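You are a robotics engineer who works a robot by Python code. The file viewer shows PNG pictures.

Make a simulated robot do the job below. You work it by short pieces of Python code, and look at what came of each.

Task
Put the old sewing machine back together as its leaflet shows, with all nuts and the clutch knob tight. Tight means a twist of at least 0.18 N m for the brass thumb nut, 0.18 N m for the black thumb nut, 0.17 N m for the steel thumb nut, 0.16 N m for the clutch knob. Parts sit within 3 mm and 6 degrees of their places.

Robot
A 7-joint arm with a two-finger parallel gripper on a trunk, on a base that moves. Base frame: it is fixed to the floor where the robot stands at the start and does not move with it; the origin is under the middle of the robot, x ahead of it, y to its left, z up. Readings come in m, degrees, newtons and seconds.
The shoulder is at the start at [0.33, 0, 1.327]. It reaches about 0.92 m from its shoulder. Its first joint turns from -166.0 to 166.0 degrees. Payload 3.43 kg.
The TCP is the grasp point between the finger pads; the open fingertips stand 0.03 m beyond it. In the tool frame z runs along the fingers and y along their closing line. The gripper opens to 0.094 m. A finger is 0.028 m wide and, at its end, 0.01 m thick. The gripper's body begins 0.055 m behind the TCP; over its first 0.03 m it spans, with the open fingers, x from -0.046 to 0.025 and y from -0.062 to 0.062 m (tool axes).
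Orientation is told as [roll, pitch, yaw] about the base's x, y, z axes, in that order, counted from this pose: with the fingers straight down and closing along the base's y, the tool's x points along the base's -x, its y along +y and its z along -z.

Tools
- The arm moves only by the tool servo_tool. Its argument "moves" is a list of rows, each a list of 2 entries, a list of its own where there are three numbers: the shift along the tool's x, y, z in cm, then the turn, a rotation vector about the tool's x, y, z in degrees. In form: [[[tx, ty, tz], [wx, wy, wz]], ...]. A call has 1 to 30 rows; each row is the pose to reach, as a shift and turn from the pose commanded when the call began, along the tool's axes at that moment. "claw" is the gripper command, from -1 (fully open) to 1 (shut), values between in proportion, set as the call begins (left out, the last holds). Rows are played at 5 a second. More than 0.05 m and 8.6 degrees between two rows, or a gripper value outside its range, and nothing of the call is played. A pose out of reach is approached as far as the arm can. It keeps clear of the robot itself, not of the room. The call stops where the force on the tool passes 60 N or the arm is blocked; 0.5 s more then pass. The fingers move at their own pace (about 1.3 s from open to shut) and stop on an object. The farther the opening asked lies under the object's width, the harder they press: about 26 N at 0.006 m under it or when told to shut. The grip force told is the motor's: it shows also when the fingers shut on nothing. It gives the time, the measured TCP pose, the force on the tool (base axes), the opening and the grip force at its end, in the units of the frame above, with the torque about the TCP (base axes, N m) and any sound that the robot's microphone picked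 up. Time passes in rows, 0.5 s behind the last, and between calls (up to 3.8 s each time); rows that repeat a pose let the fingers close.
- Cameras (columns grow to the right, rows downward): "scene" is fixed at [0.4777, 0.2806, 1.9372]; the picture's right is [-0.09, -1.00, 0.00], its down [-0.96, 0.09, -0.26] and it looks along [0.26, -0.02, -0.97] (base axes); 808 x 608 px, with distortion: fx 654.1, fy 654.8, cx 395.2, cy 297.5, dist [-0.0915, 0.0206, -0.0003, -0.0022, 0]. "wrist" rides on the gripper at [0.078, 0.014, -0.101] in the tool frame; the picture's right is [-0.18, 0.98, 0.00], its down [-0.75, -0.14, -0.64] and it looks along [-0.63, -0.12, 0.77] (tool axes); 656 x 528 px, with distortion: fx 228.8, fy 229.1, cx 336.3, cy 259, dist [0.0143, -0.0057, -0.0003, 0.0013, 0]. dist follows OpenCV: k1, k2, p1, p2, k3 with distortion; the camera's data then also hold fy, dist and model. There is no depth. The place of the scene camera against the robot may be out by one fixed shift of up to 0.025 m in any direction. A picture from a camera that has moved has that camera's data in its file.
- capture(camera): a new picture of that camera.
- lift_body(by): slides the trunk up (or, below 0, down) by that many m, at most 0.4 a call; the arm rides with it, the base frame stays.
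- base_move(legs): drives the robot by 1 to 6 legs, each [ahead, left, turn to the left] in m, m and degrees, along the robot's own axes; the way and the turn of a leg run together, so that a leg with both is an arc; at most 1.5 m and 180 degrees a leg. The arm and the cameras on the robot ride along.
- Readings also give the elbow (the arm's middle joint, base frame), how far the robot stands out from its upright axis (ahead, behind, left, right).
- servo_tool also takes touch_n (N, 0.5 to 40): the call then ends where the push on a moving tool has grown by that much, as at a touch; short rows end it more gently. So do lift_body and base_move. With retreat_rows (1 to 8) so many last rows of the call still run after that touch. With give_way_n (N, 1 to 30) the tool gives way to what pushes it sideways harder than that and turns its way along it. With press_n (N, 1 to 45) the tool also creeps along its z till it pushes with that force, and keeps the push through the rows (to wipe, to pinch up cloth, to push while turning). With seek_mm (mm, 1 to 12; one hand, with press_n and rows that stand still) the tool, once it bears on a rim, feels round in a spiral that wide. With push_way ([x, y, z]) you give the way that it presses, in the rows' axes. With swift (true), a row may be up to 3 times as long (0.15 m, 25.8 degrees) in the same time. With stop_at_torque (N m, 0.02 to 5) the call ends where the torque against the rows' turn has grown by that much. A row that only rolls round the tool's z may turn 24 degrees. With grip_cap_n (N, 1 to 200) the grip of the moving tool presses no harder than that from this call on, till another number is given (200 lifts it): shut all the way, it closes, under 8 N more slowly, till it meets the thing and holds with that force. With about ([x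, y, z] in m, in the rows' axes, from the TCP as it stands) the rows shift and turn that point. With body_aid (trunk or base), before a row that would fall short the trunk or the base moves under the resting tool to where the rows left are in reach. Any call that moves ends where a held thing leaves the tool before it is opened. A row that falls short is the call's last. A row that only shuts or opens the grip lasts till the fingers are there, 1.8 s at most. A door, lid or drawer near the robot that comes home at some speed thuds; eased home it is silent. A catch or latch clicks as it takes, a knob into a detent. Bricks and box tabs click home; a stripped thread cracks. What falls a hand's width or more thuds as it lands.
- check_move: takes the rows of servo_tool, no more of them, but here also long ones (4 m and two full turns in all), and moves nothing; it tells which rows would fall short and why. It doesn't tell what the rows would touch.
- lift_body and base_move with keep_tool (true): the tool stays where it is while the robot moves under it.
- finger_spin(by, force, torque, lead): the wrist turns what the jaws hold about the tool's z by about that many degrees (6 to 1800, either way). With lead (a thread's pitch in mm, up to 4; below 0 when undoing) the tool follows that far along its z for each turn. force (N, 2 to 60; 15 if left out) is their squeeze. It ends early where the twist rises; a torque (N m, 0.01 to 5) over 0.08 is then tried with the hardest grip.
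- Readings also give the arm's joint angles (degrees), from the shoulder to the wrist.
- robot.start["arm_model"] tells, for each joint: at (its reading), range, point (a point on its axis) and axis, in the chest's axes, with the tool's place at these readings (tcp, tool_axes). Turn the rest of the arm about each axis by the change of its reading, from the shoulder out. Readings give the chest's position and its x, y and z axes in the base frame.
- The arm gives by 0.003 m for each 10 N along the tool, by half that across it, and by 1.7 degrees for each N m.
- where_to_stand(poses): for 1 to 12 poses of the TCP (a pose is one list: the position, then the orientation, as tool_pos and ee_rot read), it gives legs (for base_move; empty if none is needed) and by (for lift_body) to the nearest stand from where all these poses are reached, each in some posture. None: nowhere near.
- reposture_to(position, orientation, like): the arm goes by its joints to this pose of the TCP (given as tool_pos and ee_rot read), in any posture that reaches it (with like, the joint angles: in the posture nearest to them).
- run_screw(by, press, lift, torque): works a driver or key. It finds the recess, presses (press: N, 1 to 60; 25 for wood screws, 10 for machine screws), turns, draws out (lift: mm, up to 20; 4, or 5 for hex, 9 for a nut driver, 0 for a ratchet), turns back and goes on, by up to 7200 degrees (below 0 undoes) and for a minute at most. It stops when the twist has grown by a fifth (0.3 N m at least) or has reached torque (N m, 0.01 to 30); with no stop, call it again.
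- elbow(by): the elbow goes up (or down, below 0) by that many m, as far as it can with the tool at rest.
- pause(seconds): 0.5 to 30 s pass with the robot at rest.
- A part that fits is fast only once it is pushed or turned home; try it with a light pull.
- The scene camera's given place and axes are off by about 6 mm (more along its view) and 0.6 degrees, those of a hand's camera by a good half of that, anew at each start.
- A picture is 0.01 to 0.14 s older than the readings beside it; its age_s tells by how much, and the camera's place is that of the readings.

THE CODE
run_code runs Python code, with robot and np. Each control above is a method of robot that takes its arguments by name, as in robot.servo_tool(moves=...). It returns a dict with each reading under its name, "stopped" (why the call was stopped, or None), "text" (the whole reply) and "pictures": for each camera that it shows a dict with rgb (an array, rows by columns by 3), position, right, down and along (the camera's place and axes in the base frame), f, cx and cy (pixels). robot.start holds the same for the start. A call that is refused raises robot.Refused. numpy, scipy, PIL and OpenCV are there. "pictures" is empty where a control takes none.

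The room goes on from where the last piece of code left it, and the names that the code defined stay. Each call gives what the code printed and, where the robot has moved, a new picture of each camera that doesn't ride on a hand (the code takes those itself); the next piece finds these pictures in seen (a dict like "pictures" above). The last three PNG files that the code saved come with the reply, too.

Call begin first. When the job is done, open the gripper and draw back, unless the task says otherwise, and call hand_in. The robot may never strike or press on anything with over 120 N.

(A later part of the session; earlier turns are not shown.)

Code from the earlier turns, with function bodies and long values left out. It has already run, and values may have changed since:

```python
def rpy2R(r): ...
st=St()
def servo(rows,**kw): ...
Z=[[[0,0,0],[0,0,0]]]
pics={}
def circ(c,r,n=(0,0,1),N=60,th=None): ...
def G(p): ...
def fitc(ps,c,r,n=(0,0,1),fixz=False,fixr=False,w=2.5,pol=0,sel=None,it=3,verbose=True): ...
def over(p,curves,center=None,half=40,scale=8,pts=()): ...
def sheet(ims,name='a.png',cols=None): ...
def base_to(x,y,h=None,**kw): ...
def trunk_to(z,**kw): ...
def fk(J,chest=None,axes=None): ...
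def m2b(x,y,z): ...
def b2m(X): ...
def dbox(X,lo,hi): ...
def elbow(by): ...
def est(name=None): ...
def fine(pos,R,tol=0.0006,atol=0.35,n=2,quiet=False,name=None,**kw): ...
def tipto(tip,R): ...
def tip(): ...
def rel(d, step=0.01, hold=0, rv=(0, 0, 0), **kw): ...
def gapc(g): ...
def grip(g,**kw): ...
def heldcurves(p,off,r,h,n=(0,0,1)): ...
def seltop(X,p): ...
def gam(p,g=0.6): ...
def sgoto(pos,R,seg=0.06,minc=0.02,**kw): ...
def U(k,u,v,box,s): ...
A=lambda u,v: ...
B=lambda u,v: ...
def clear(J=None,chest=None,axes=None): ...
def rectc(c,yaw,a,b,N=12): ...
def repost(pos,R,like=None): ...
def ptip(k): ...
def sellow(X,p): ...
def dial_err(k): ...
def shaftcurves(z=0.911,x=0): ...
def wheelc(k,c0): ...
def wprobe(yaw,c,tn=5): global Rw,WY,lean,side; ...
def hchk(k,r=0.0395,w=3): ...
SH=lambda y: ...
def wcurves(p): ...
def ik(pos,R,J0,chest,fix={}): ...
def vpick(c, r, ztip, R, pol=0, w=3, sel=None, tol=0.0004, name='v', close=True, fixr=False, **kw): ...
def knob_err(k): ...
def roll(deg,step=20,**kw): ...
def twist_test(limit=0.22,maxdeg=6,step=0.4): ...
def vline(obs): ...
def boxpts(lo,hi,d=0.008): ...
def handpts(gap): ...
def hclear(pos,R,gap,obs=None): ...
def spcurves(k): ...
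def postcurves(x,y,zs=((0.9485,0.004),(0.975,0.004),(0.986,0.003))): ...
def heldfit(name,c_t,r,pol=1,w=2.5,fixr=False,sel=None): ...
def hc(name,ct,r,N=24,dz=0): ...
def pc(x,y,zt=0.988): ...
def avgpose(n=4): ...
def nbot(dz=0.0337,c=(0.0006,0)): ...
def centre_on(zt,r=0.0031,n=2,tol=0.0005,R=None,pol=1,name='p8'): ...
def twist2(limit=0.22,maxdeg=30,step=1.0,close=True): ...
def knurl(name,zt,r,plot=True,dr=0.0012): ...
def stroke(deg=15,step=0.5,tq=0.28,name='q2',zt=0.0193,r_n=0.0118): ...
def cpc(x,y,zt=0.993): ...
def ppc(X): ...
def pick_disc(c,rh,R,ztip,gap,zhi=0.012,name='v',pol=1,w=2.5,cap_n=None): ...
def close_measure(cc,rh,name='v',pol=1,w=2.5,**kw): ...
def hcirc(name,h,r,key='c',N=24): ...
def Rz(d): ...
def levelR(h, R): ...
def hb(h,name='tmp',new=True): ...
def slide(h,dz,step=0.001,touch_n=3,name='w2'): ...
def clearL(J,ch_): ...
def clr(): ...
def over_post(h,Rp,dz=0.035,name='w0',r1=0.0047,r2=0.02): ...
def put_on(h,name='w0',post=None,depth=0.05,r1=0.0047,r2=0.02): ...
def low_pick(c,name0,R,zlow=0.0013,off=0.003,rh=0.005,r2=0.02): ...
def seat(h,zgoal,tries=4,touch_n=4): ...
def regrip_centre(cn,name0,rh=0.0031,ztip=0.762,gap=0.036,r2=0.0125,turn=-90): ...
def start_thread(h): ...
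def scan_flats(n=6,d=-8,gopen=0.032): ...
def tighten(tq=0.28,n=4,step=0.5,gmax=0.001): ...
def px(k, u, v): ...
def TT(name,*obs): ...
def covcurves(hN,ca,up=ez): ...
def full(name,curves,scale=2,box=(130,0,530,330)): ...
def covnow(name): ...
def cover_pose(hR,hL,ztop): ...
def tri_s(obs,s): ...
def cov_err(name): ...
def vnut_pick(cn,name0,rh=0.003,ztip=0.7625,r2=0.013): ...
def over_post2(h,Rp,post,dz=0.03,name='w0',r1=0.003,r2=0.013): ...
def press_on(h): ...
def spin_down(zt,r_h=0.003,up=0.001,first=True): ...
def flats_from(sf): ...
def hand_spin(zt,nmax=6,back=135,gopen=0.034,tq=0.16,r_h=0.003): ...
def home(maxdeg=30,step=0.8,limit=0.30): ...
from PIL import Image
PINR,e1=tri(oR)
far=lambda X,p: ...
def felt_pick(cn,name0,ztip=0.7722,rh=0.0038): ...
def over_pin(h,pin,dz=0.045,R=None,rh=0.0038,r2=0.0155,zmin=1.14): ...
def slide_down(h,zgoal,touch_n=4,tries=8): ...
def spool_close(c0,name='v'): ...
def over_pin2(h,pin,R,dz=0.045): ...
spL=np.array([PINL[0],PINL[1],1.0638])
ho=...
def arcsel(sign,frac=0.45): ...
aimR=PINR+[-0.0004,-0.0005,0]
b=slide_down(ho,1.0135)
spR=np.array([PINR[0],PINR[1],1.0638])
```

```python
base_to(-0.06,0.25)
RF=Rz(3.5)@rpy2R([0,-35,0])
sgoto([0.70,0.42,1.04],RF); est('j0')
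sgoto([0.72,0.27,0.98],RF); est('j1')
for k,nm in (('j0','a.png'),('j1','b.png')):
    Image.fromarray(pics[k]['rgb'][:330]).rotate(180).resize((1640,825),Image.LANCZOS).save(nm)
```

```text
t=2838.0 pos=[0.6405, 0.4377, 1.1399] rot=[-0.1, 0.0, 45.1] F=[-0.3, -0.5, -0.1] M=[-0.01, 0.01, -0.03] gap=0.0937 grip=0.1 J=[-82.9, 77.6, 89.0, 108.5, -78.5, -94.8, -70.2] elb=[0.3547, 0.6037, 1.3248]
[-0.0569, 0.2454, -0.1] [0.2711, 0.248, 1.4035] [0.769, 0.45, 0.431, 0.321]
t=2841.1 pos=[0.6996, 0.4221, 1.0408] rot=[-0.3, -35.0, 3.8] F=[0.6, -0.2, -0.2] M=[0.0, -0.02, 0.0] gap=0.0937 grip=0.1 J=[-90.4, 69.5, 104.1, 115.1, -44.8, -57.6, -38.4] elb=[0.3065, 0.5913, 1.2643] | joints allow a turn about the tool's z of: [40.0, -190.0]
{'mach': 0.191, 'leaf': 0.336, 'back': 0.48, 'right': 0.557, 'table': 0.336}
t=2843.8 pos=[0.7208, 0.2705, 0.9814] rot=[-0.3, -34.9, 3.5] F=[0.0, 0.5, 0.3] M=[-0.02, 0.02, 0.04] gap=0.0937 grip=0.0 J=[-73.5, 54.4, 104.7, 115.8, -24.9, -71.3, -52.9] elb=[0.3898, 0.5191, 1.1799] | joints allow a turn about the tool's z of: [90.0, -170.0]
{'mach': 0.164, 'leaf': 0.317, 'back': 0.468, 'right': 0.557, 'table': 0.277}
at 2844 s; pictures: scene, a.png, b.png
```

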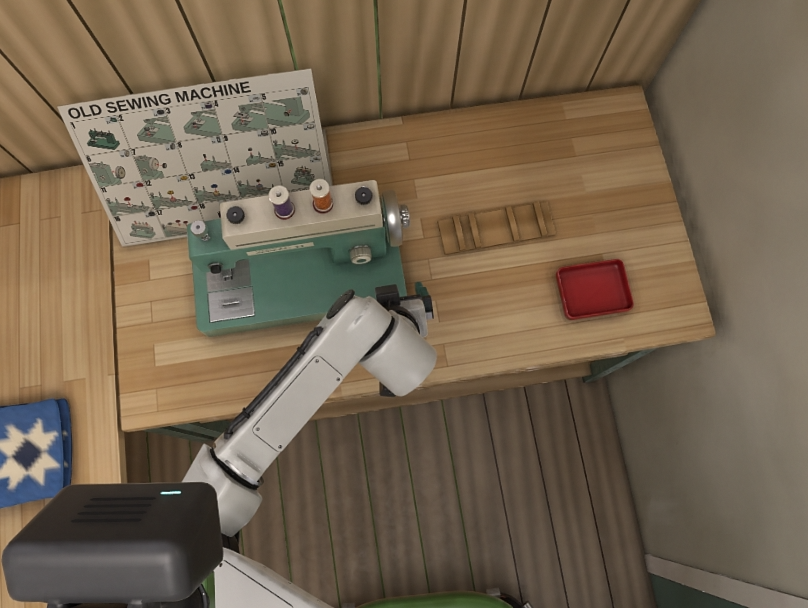

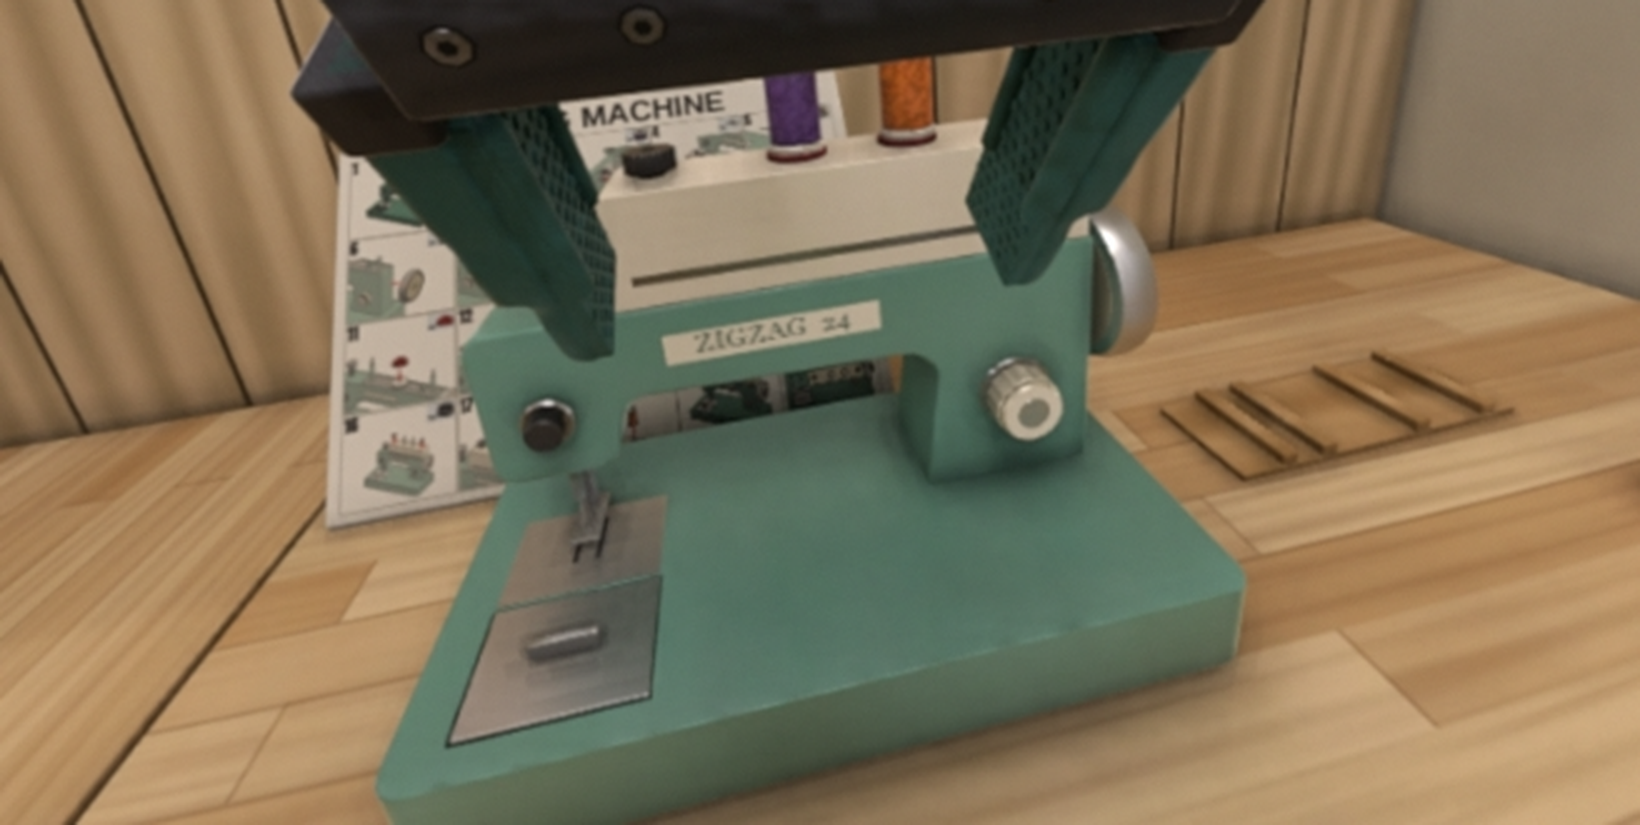

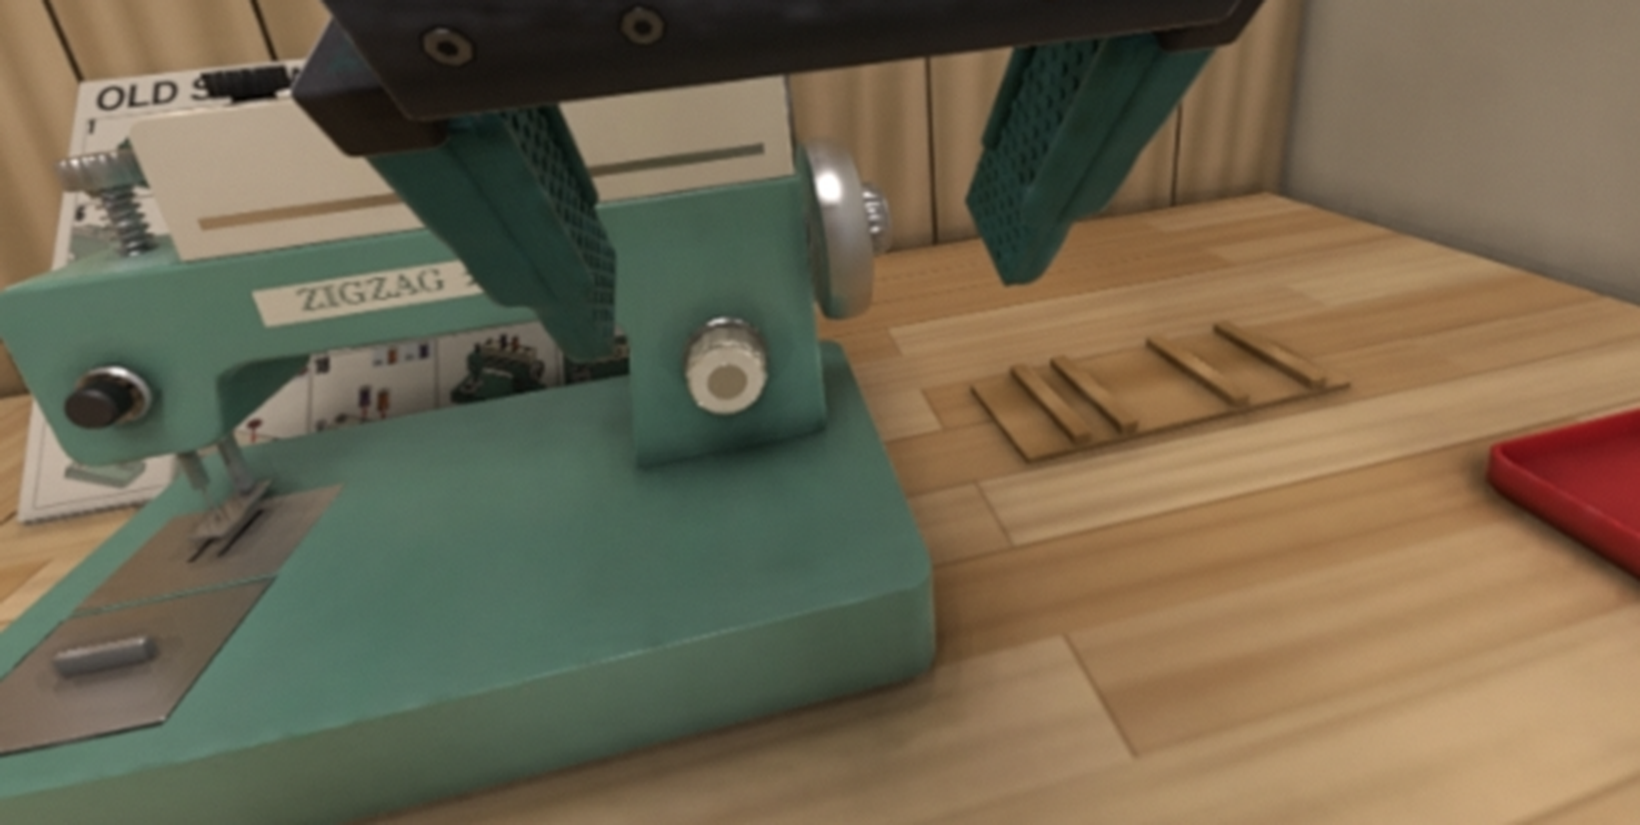

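```python
RF2=Rz(3.5)@rpy2R([0,-48,0])
sgoto([0.76,0.49,1.04],RF2); est('j2')
sgoto([0.77,0.325,1.04],RF2); est('j3')
ims=[Image.fromarray(pics[k]['rgb'][130:310,200:480]).rotate(180).resize((1120,720),Image.LANCZOS) for k in ('j2','j3')]
sheet(ims,name='a.png',cols=1)
sgoto([0.62,0.25,1.08],Rz(3.5)@rpy2R([0,-20,0]))
base_to(-0.15,0.1)
```

```text
t=2847.3 pos=[0.7597, 0.4897, 1.0393] rot=[0.1, -48.0, 3.7] F=[-0.4, 0.3, 0.4] M=[-0.02, 0.03, 0.0] gap=0.0937 grip=0.1 J=[-89.5, 71.7, 105.4, 102.3, -42.0, -36.6, -36.2] elb=[0.3124, 0.596, 1.2783] | joints allow a turn about the tool's z of: [30.0, -200.0]
{'mach': 0.151, 'leaf': 0.29, 'back': 0.438, 'right': 0.556, 'table': 0.314}
t=2849.9 pos=[0.769, 0.3276, 1.0416] rot=[0.1, -48.0, 3.3] F=[0.4, 0.7, 0.6] M=[0.0, -0.01, 0.01] gap=0.0937 grip=0.1 J=[-78.4, 57.5, 99.7, 116.1, -22.2, -61.6, -49.3] elb=[0.3689, 0.5421, 1.1997] | joints allow a turn about the tool's z of: [70.0, -180.0]
{'mach': 0.144, 'leaf': 0.29, 'back': 0.438, 'right': 0.557, 'table': 0.316}
t=2852.6 pos=[0.6205, 0.2509, 1.0791] rot=[-0.1, -19.9, 3.8] F=[-0.5, 0.0, 0.3] M=[-0.03, -0.05, 0.0] gap=0.0937 grip=0.1 J=[-72.2, 59.6, 95.4, 133.5, -46.0, -97.0, -58.9] elb=[0.4044, 0.5373, 1.2095] | joints allow a turn about the tool's z of: [80.0, -140.0]
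{'mach': 0.273, 'leaf': 0.417, 'back': 0.514, 'right': 0.547, 'table': 0.377}
t=2854.2 pos=[0.5269, 0.1056, 1.0785] rot=[-0.1, -19.9, 3.8] F=[0.5, 0.4, 0.9] M=[0.0, 0.03, 0.0] gap=0.0937 grip=0.0 J=[-72.1, 59.6, 95.4, 133.4, -46.1, -97.0, -58.8] elb=[0.3102, 0.3941, 1.2115]
[-0.1526, 0.1039, 0.1] [0.1782, 0.103, 1.403] [0.716, 0.45, 0.372, 0.342]
at 2854 s; pictures: scene, a.png
```

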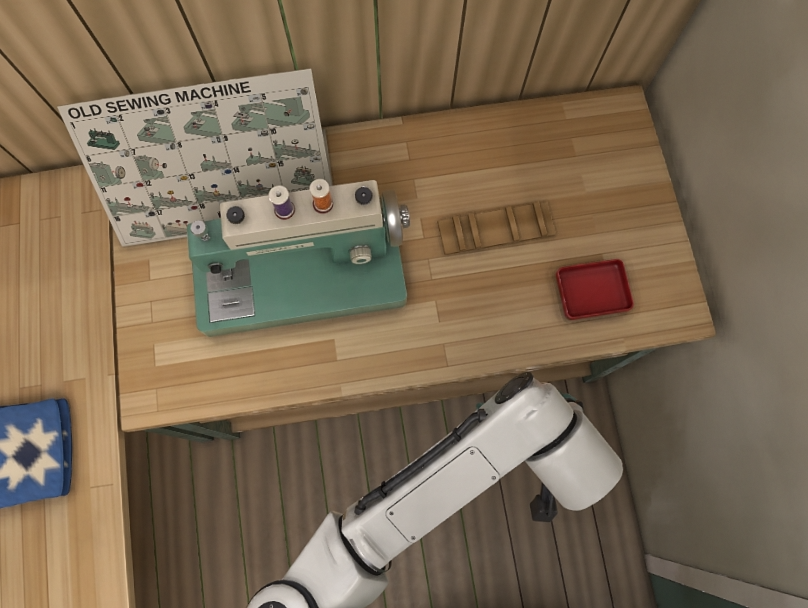

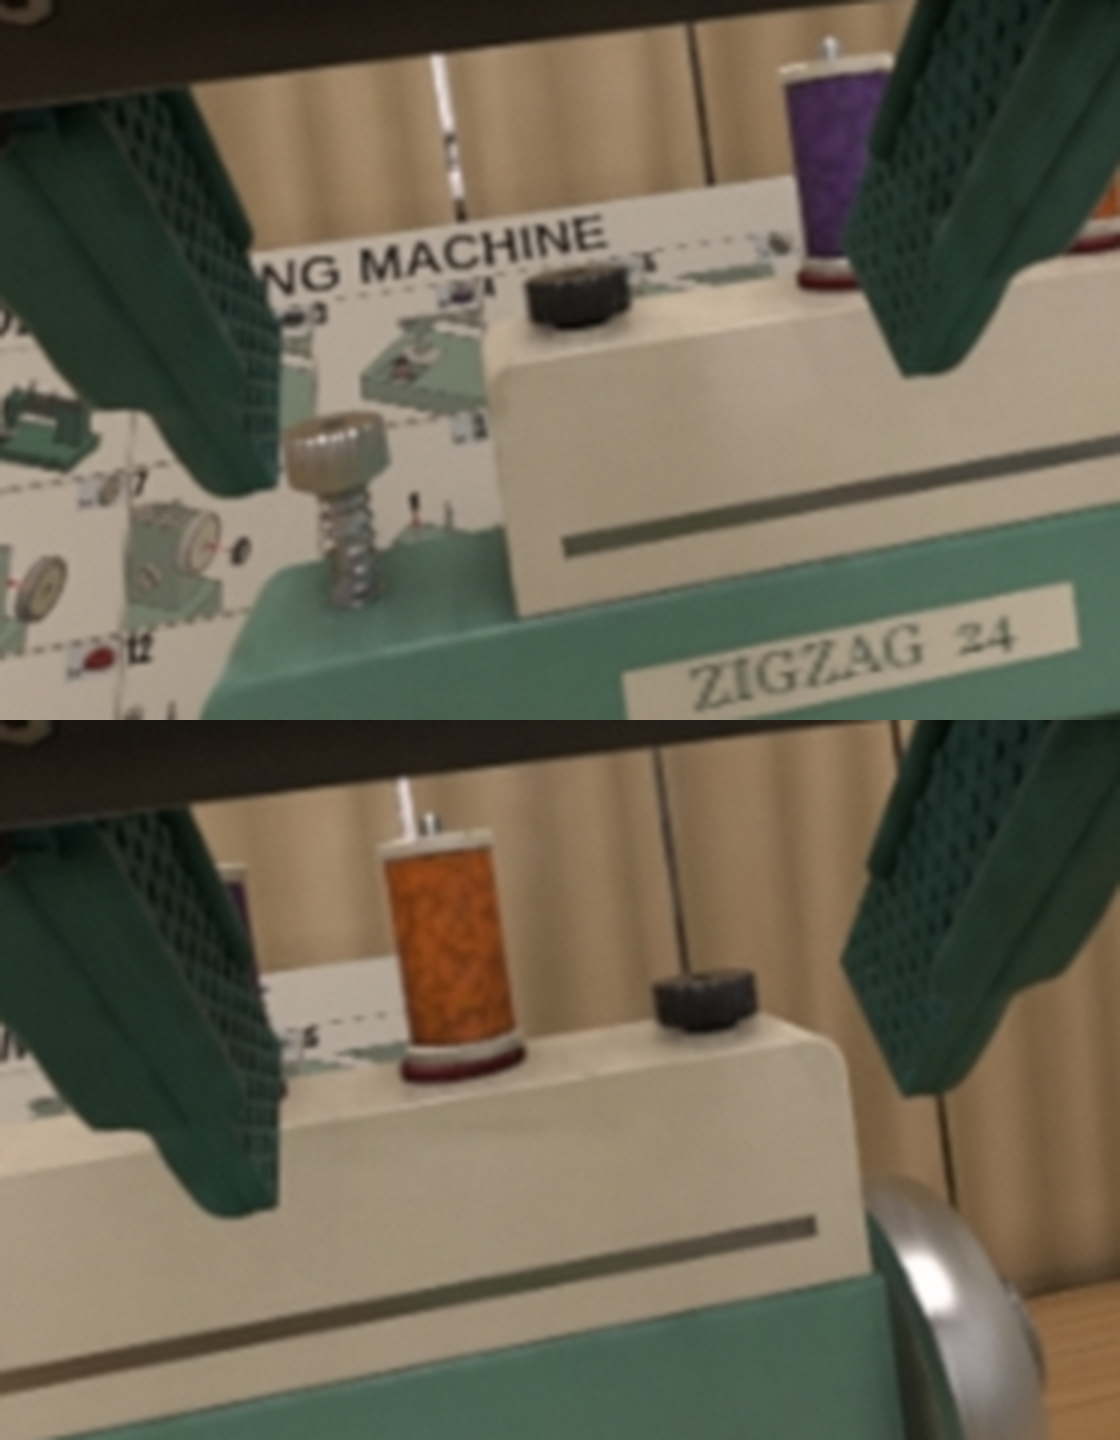

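```python
A_=robot.start['pictures']['scene']['rgb']; B_=seen['scene']['rgb']
S_=Image.new('RGB',(1616,608)); S_.paste(Image.fromarray(A_),(0,0)); S_.paste(Image.fromarray(B_),(808,0)); S_.save('a.png')
Image.fromarray(((A_.astype(int)+B_)//2).astype(np.uint8)).resize((1616,1216),Image.LANCZOS).save('b.png')
print(st.r['finger_gap'],st.r['tool_pos'])
```

```text
0.0937 [0.5269, 0.1056, 1.0785]
at 2854 s; pictures: a.png, b.png
```

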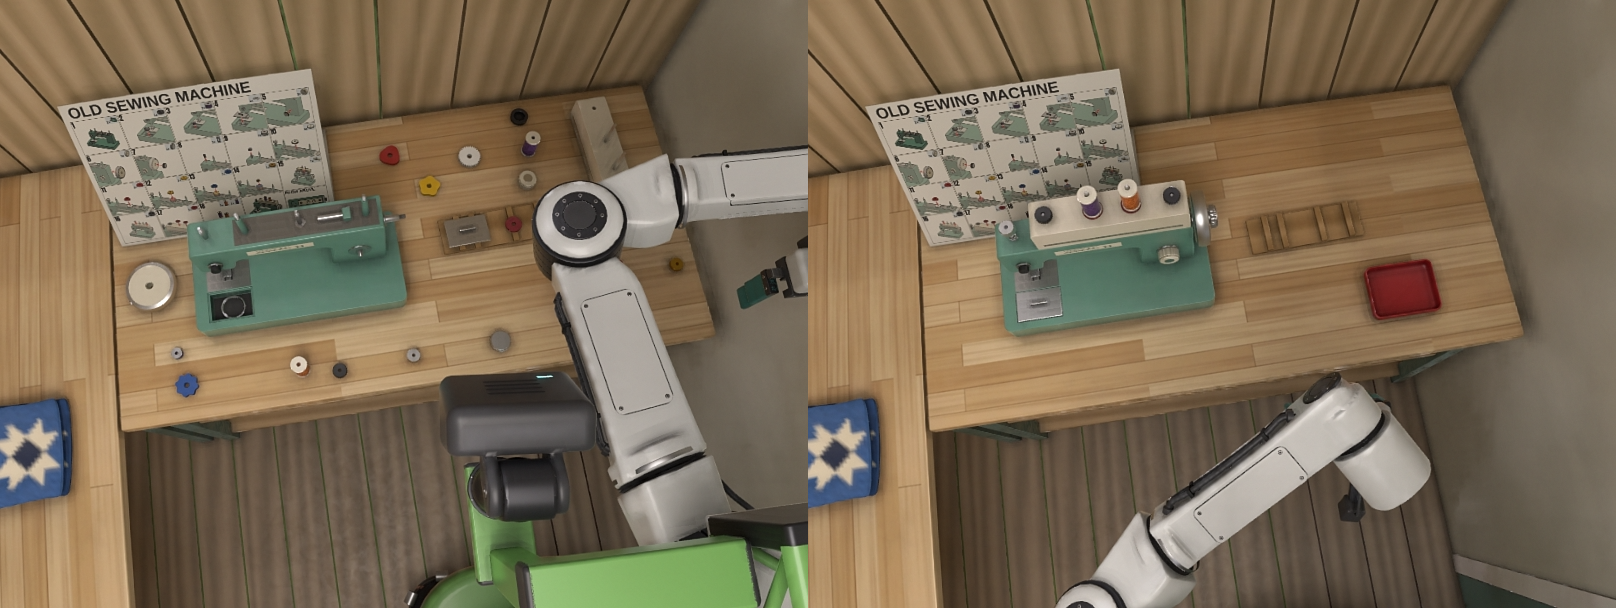

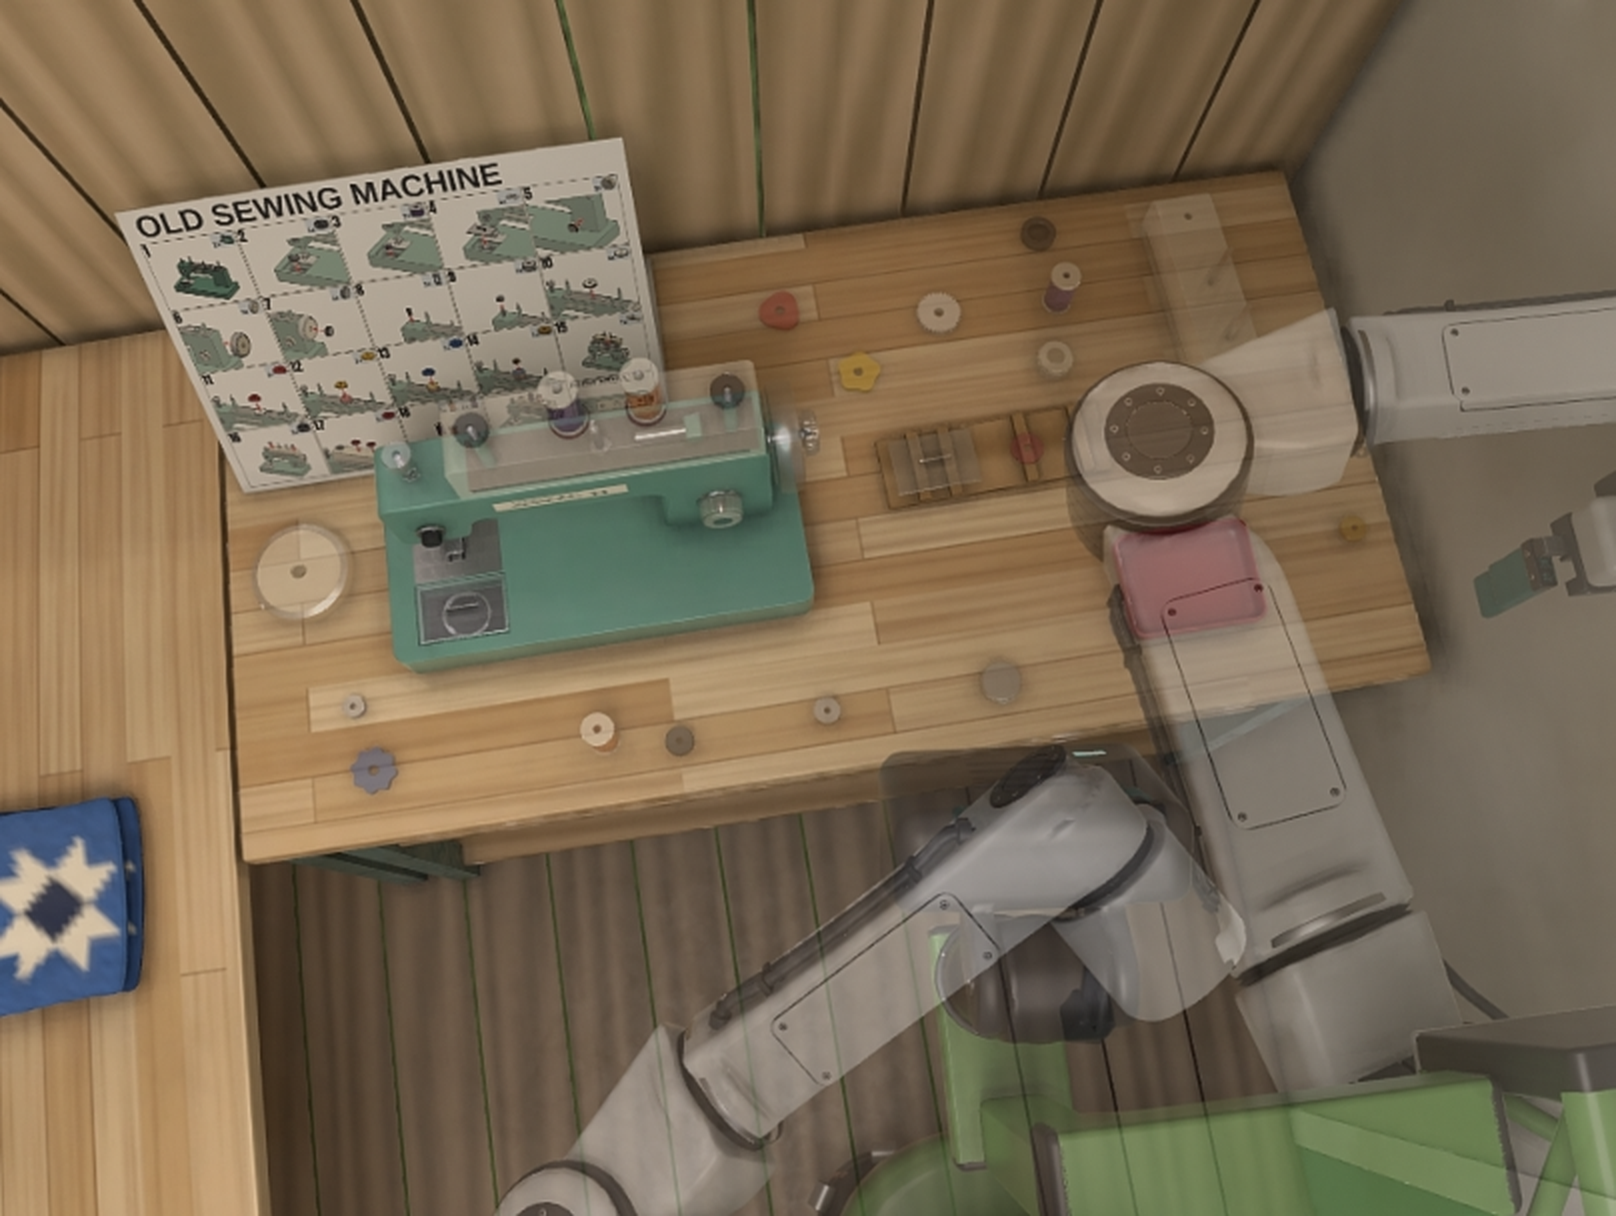

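Request:
hand_in()

```text
Handed in.
```

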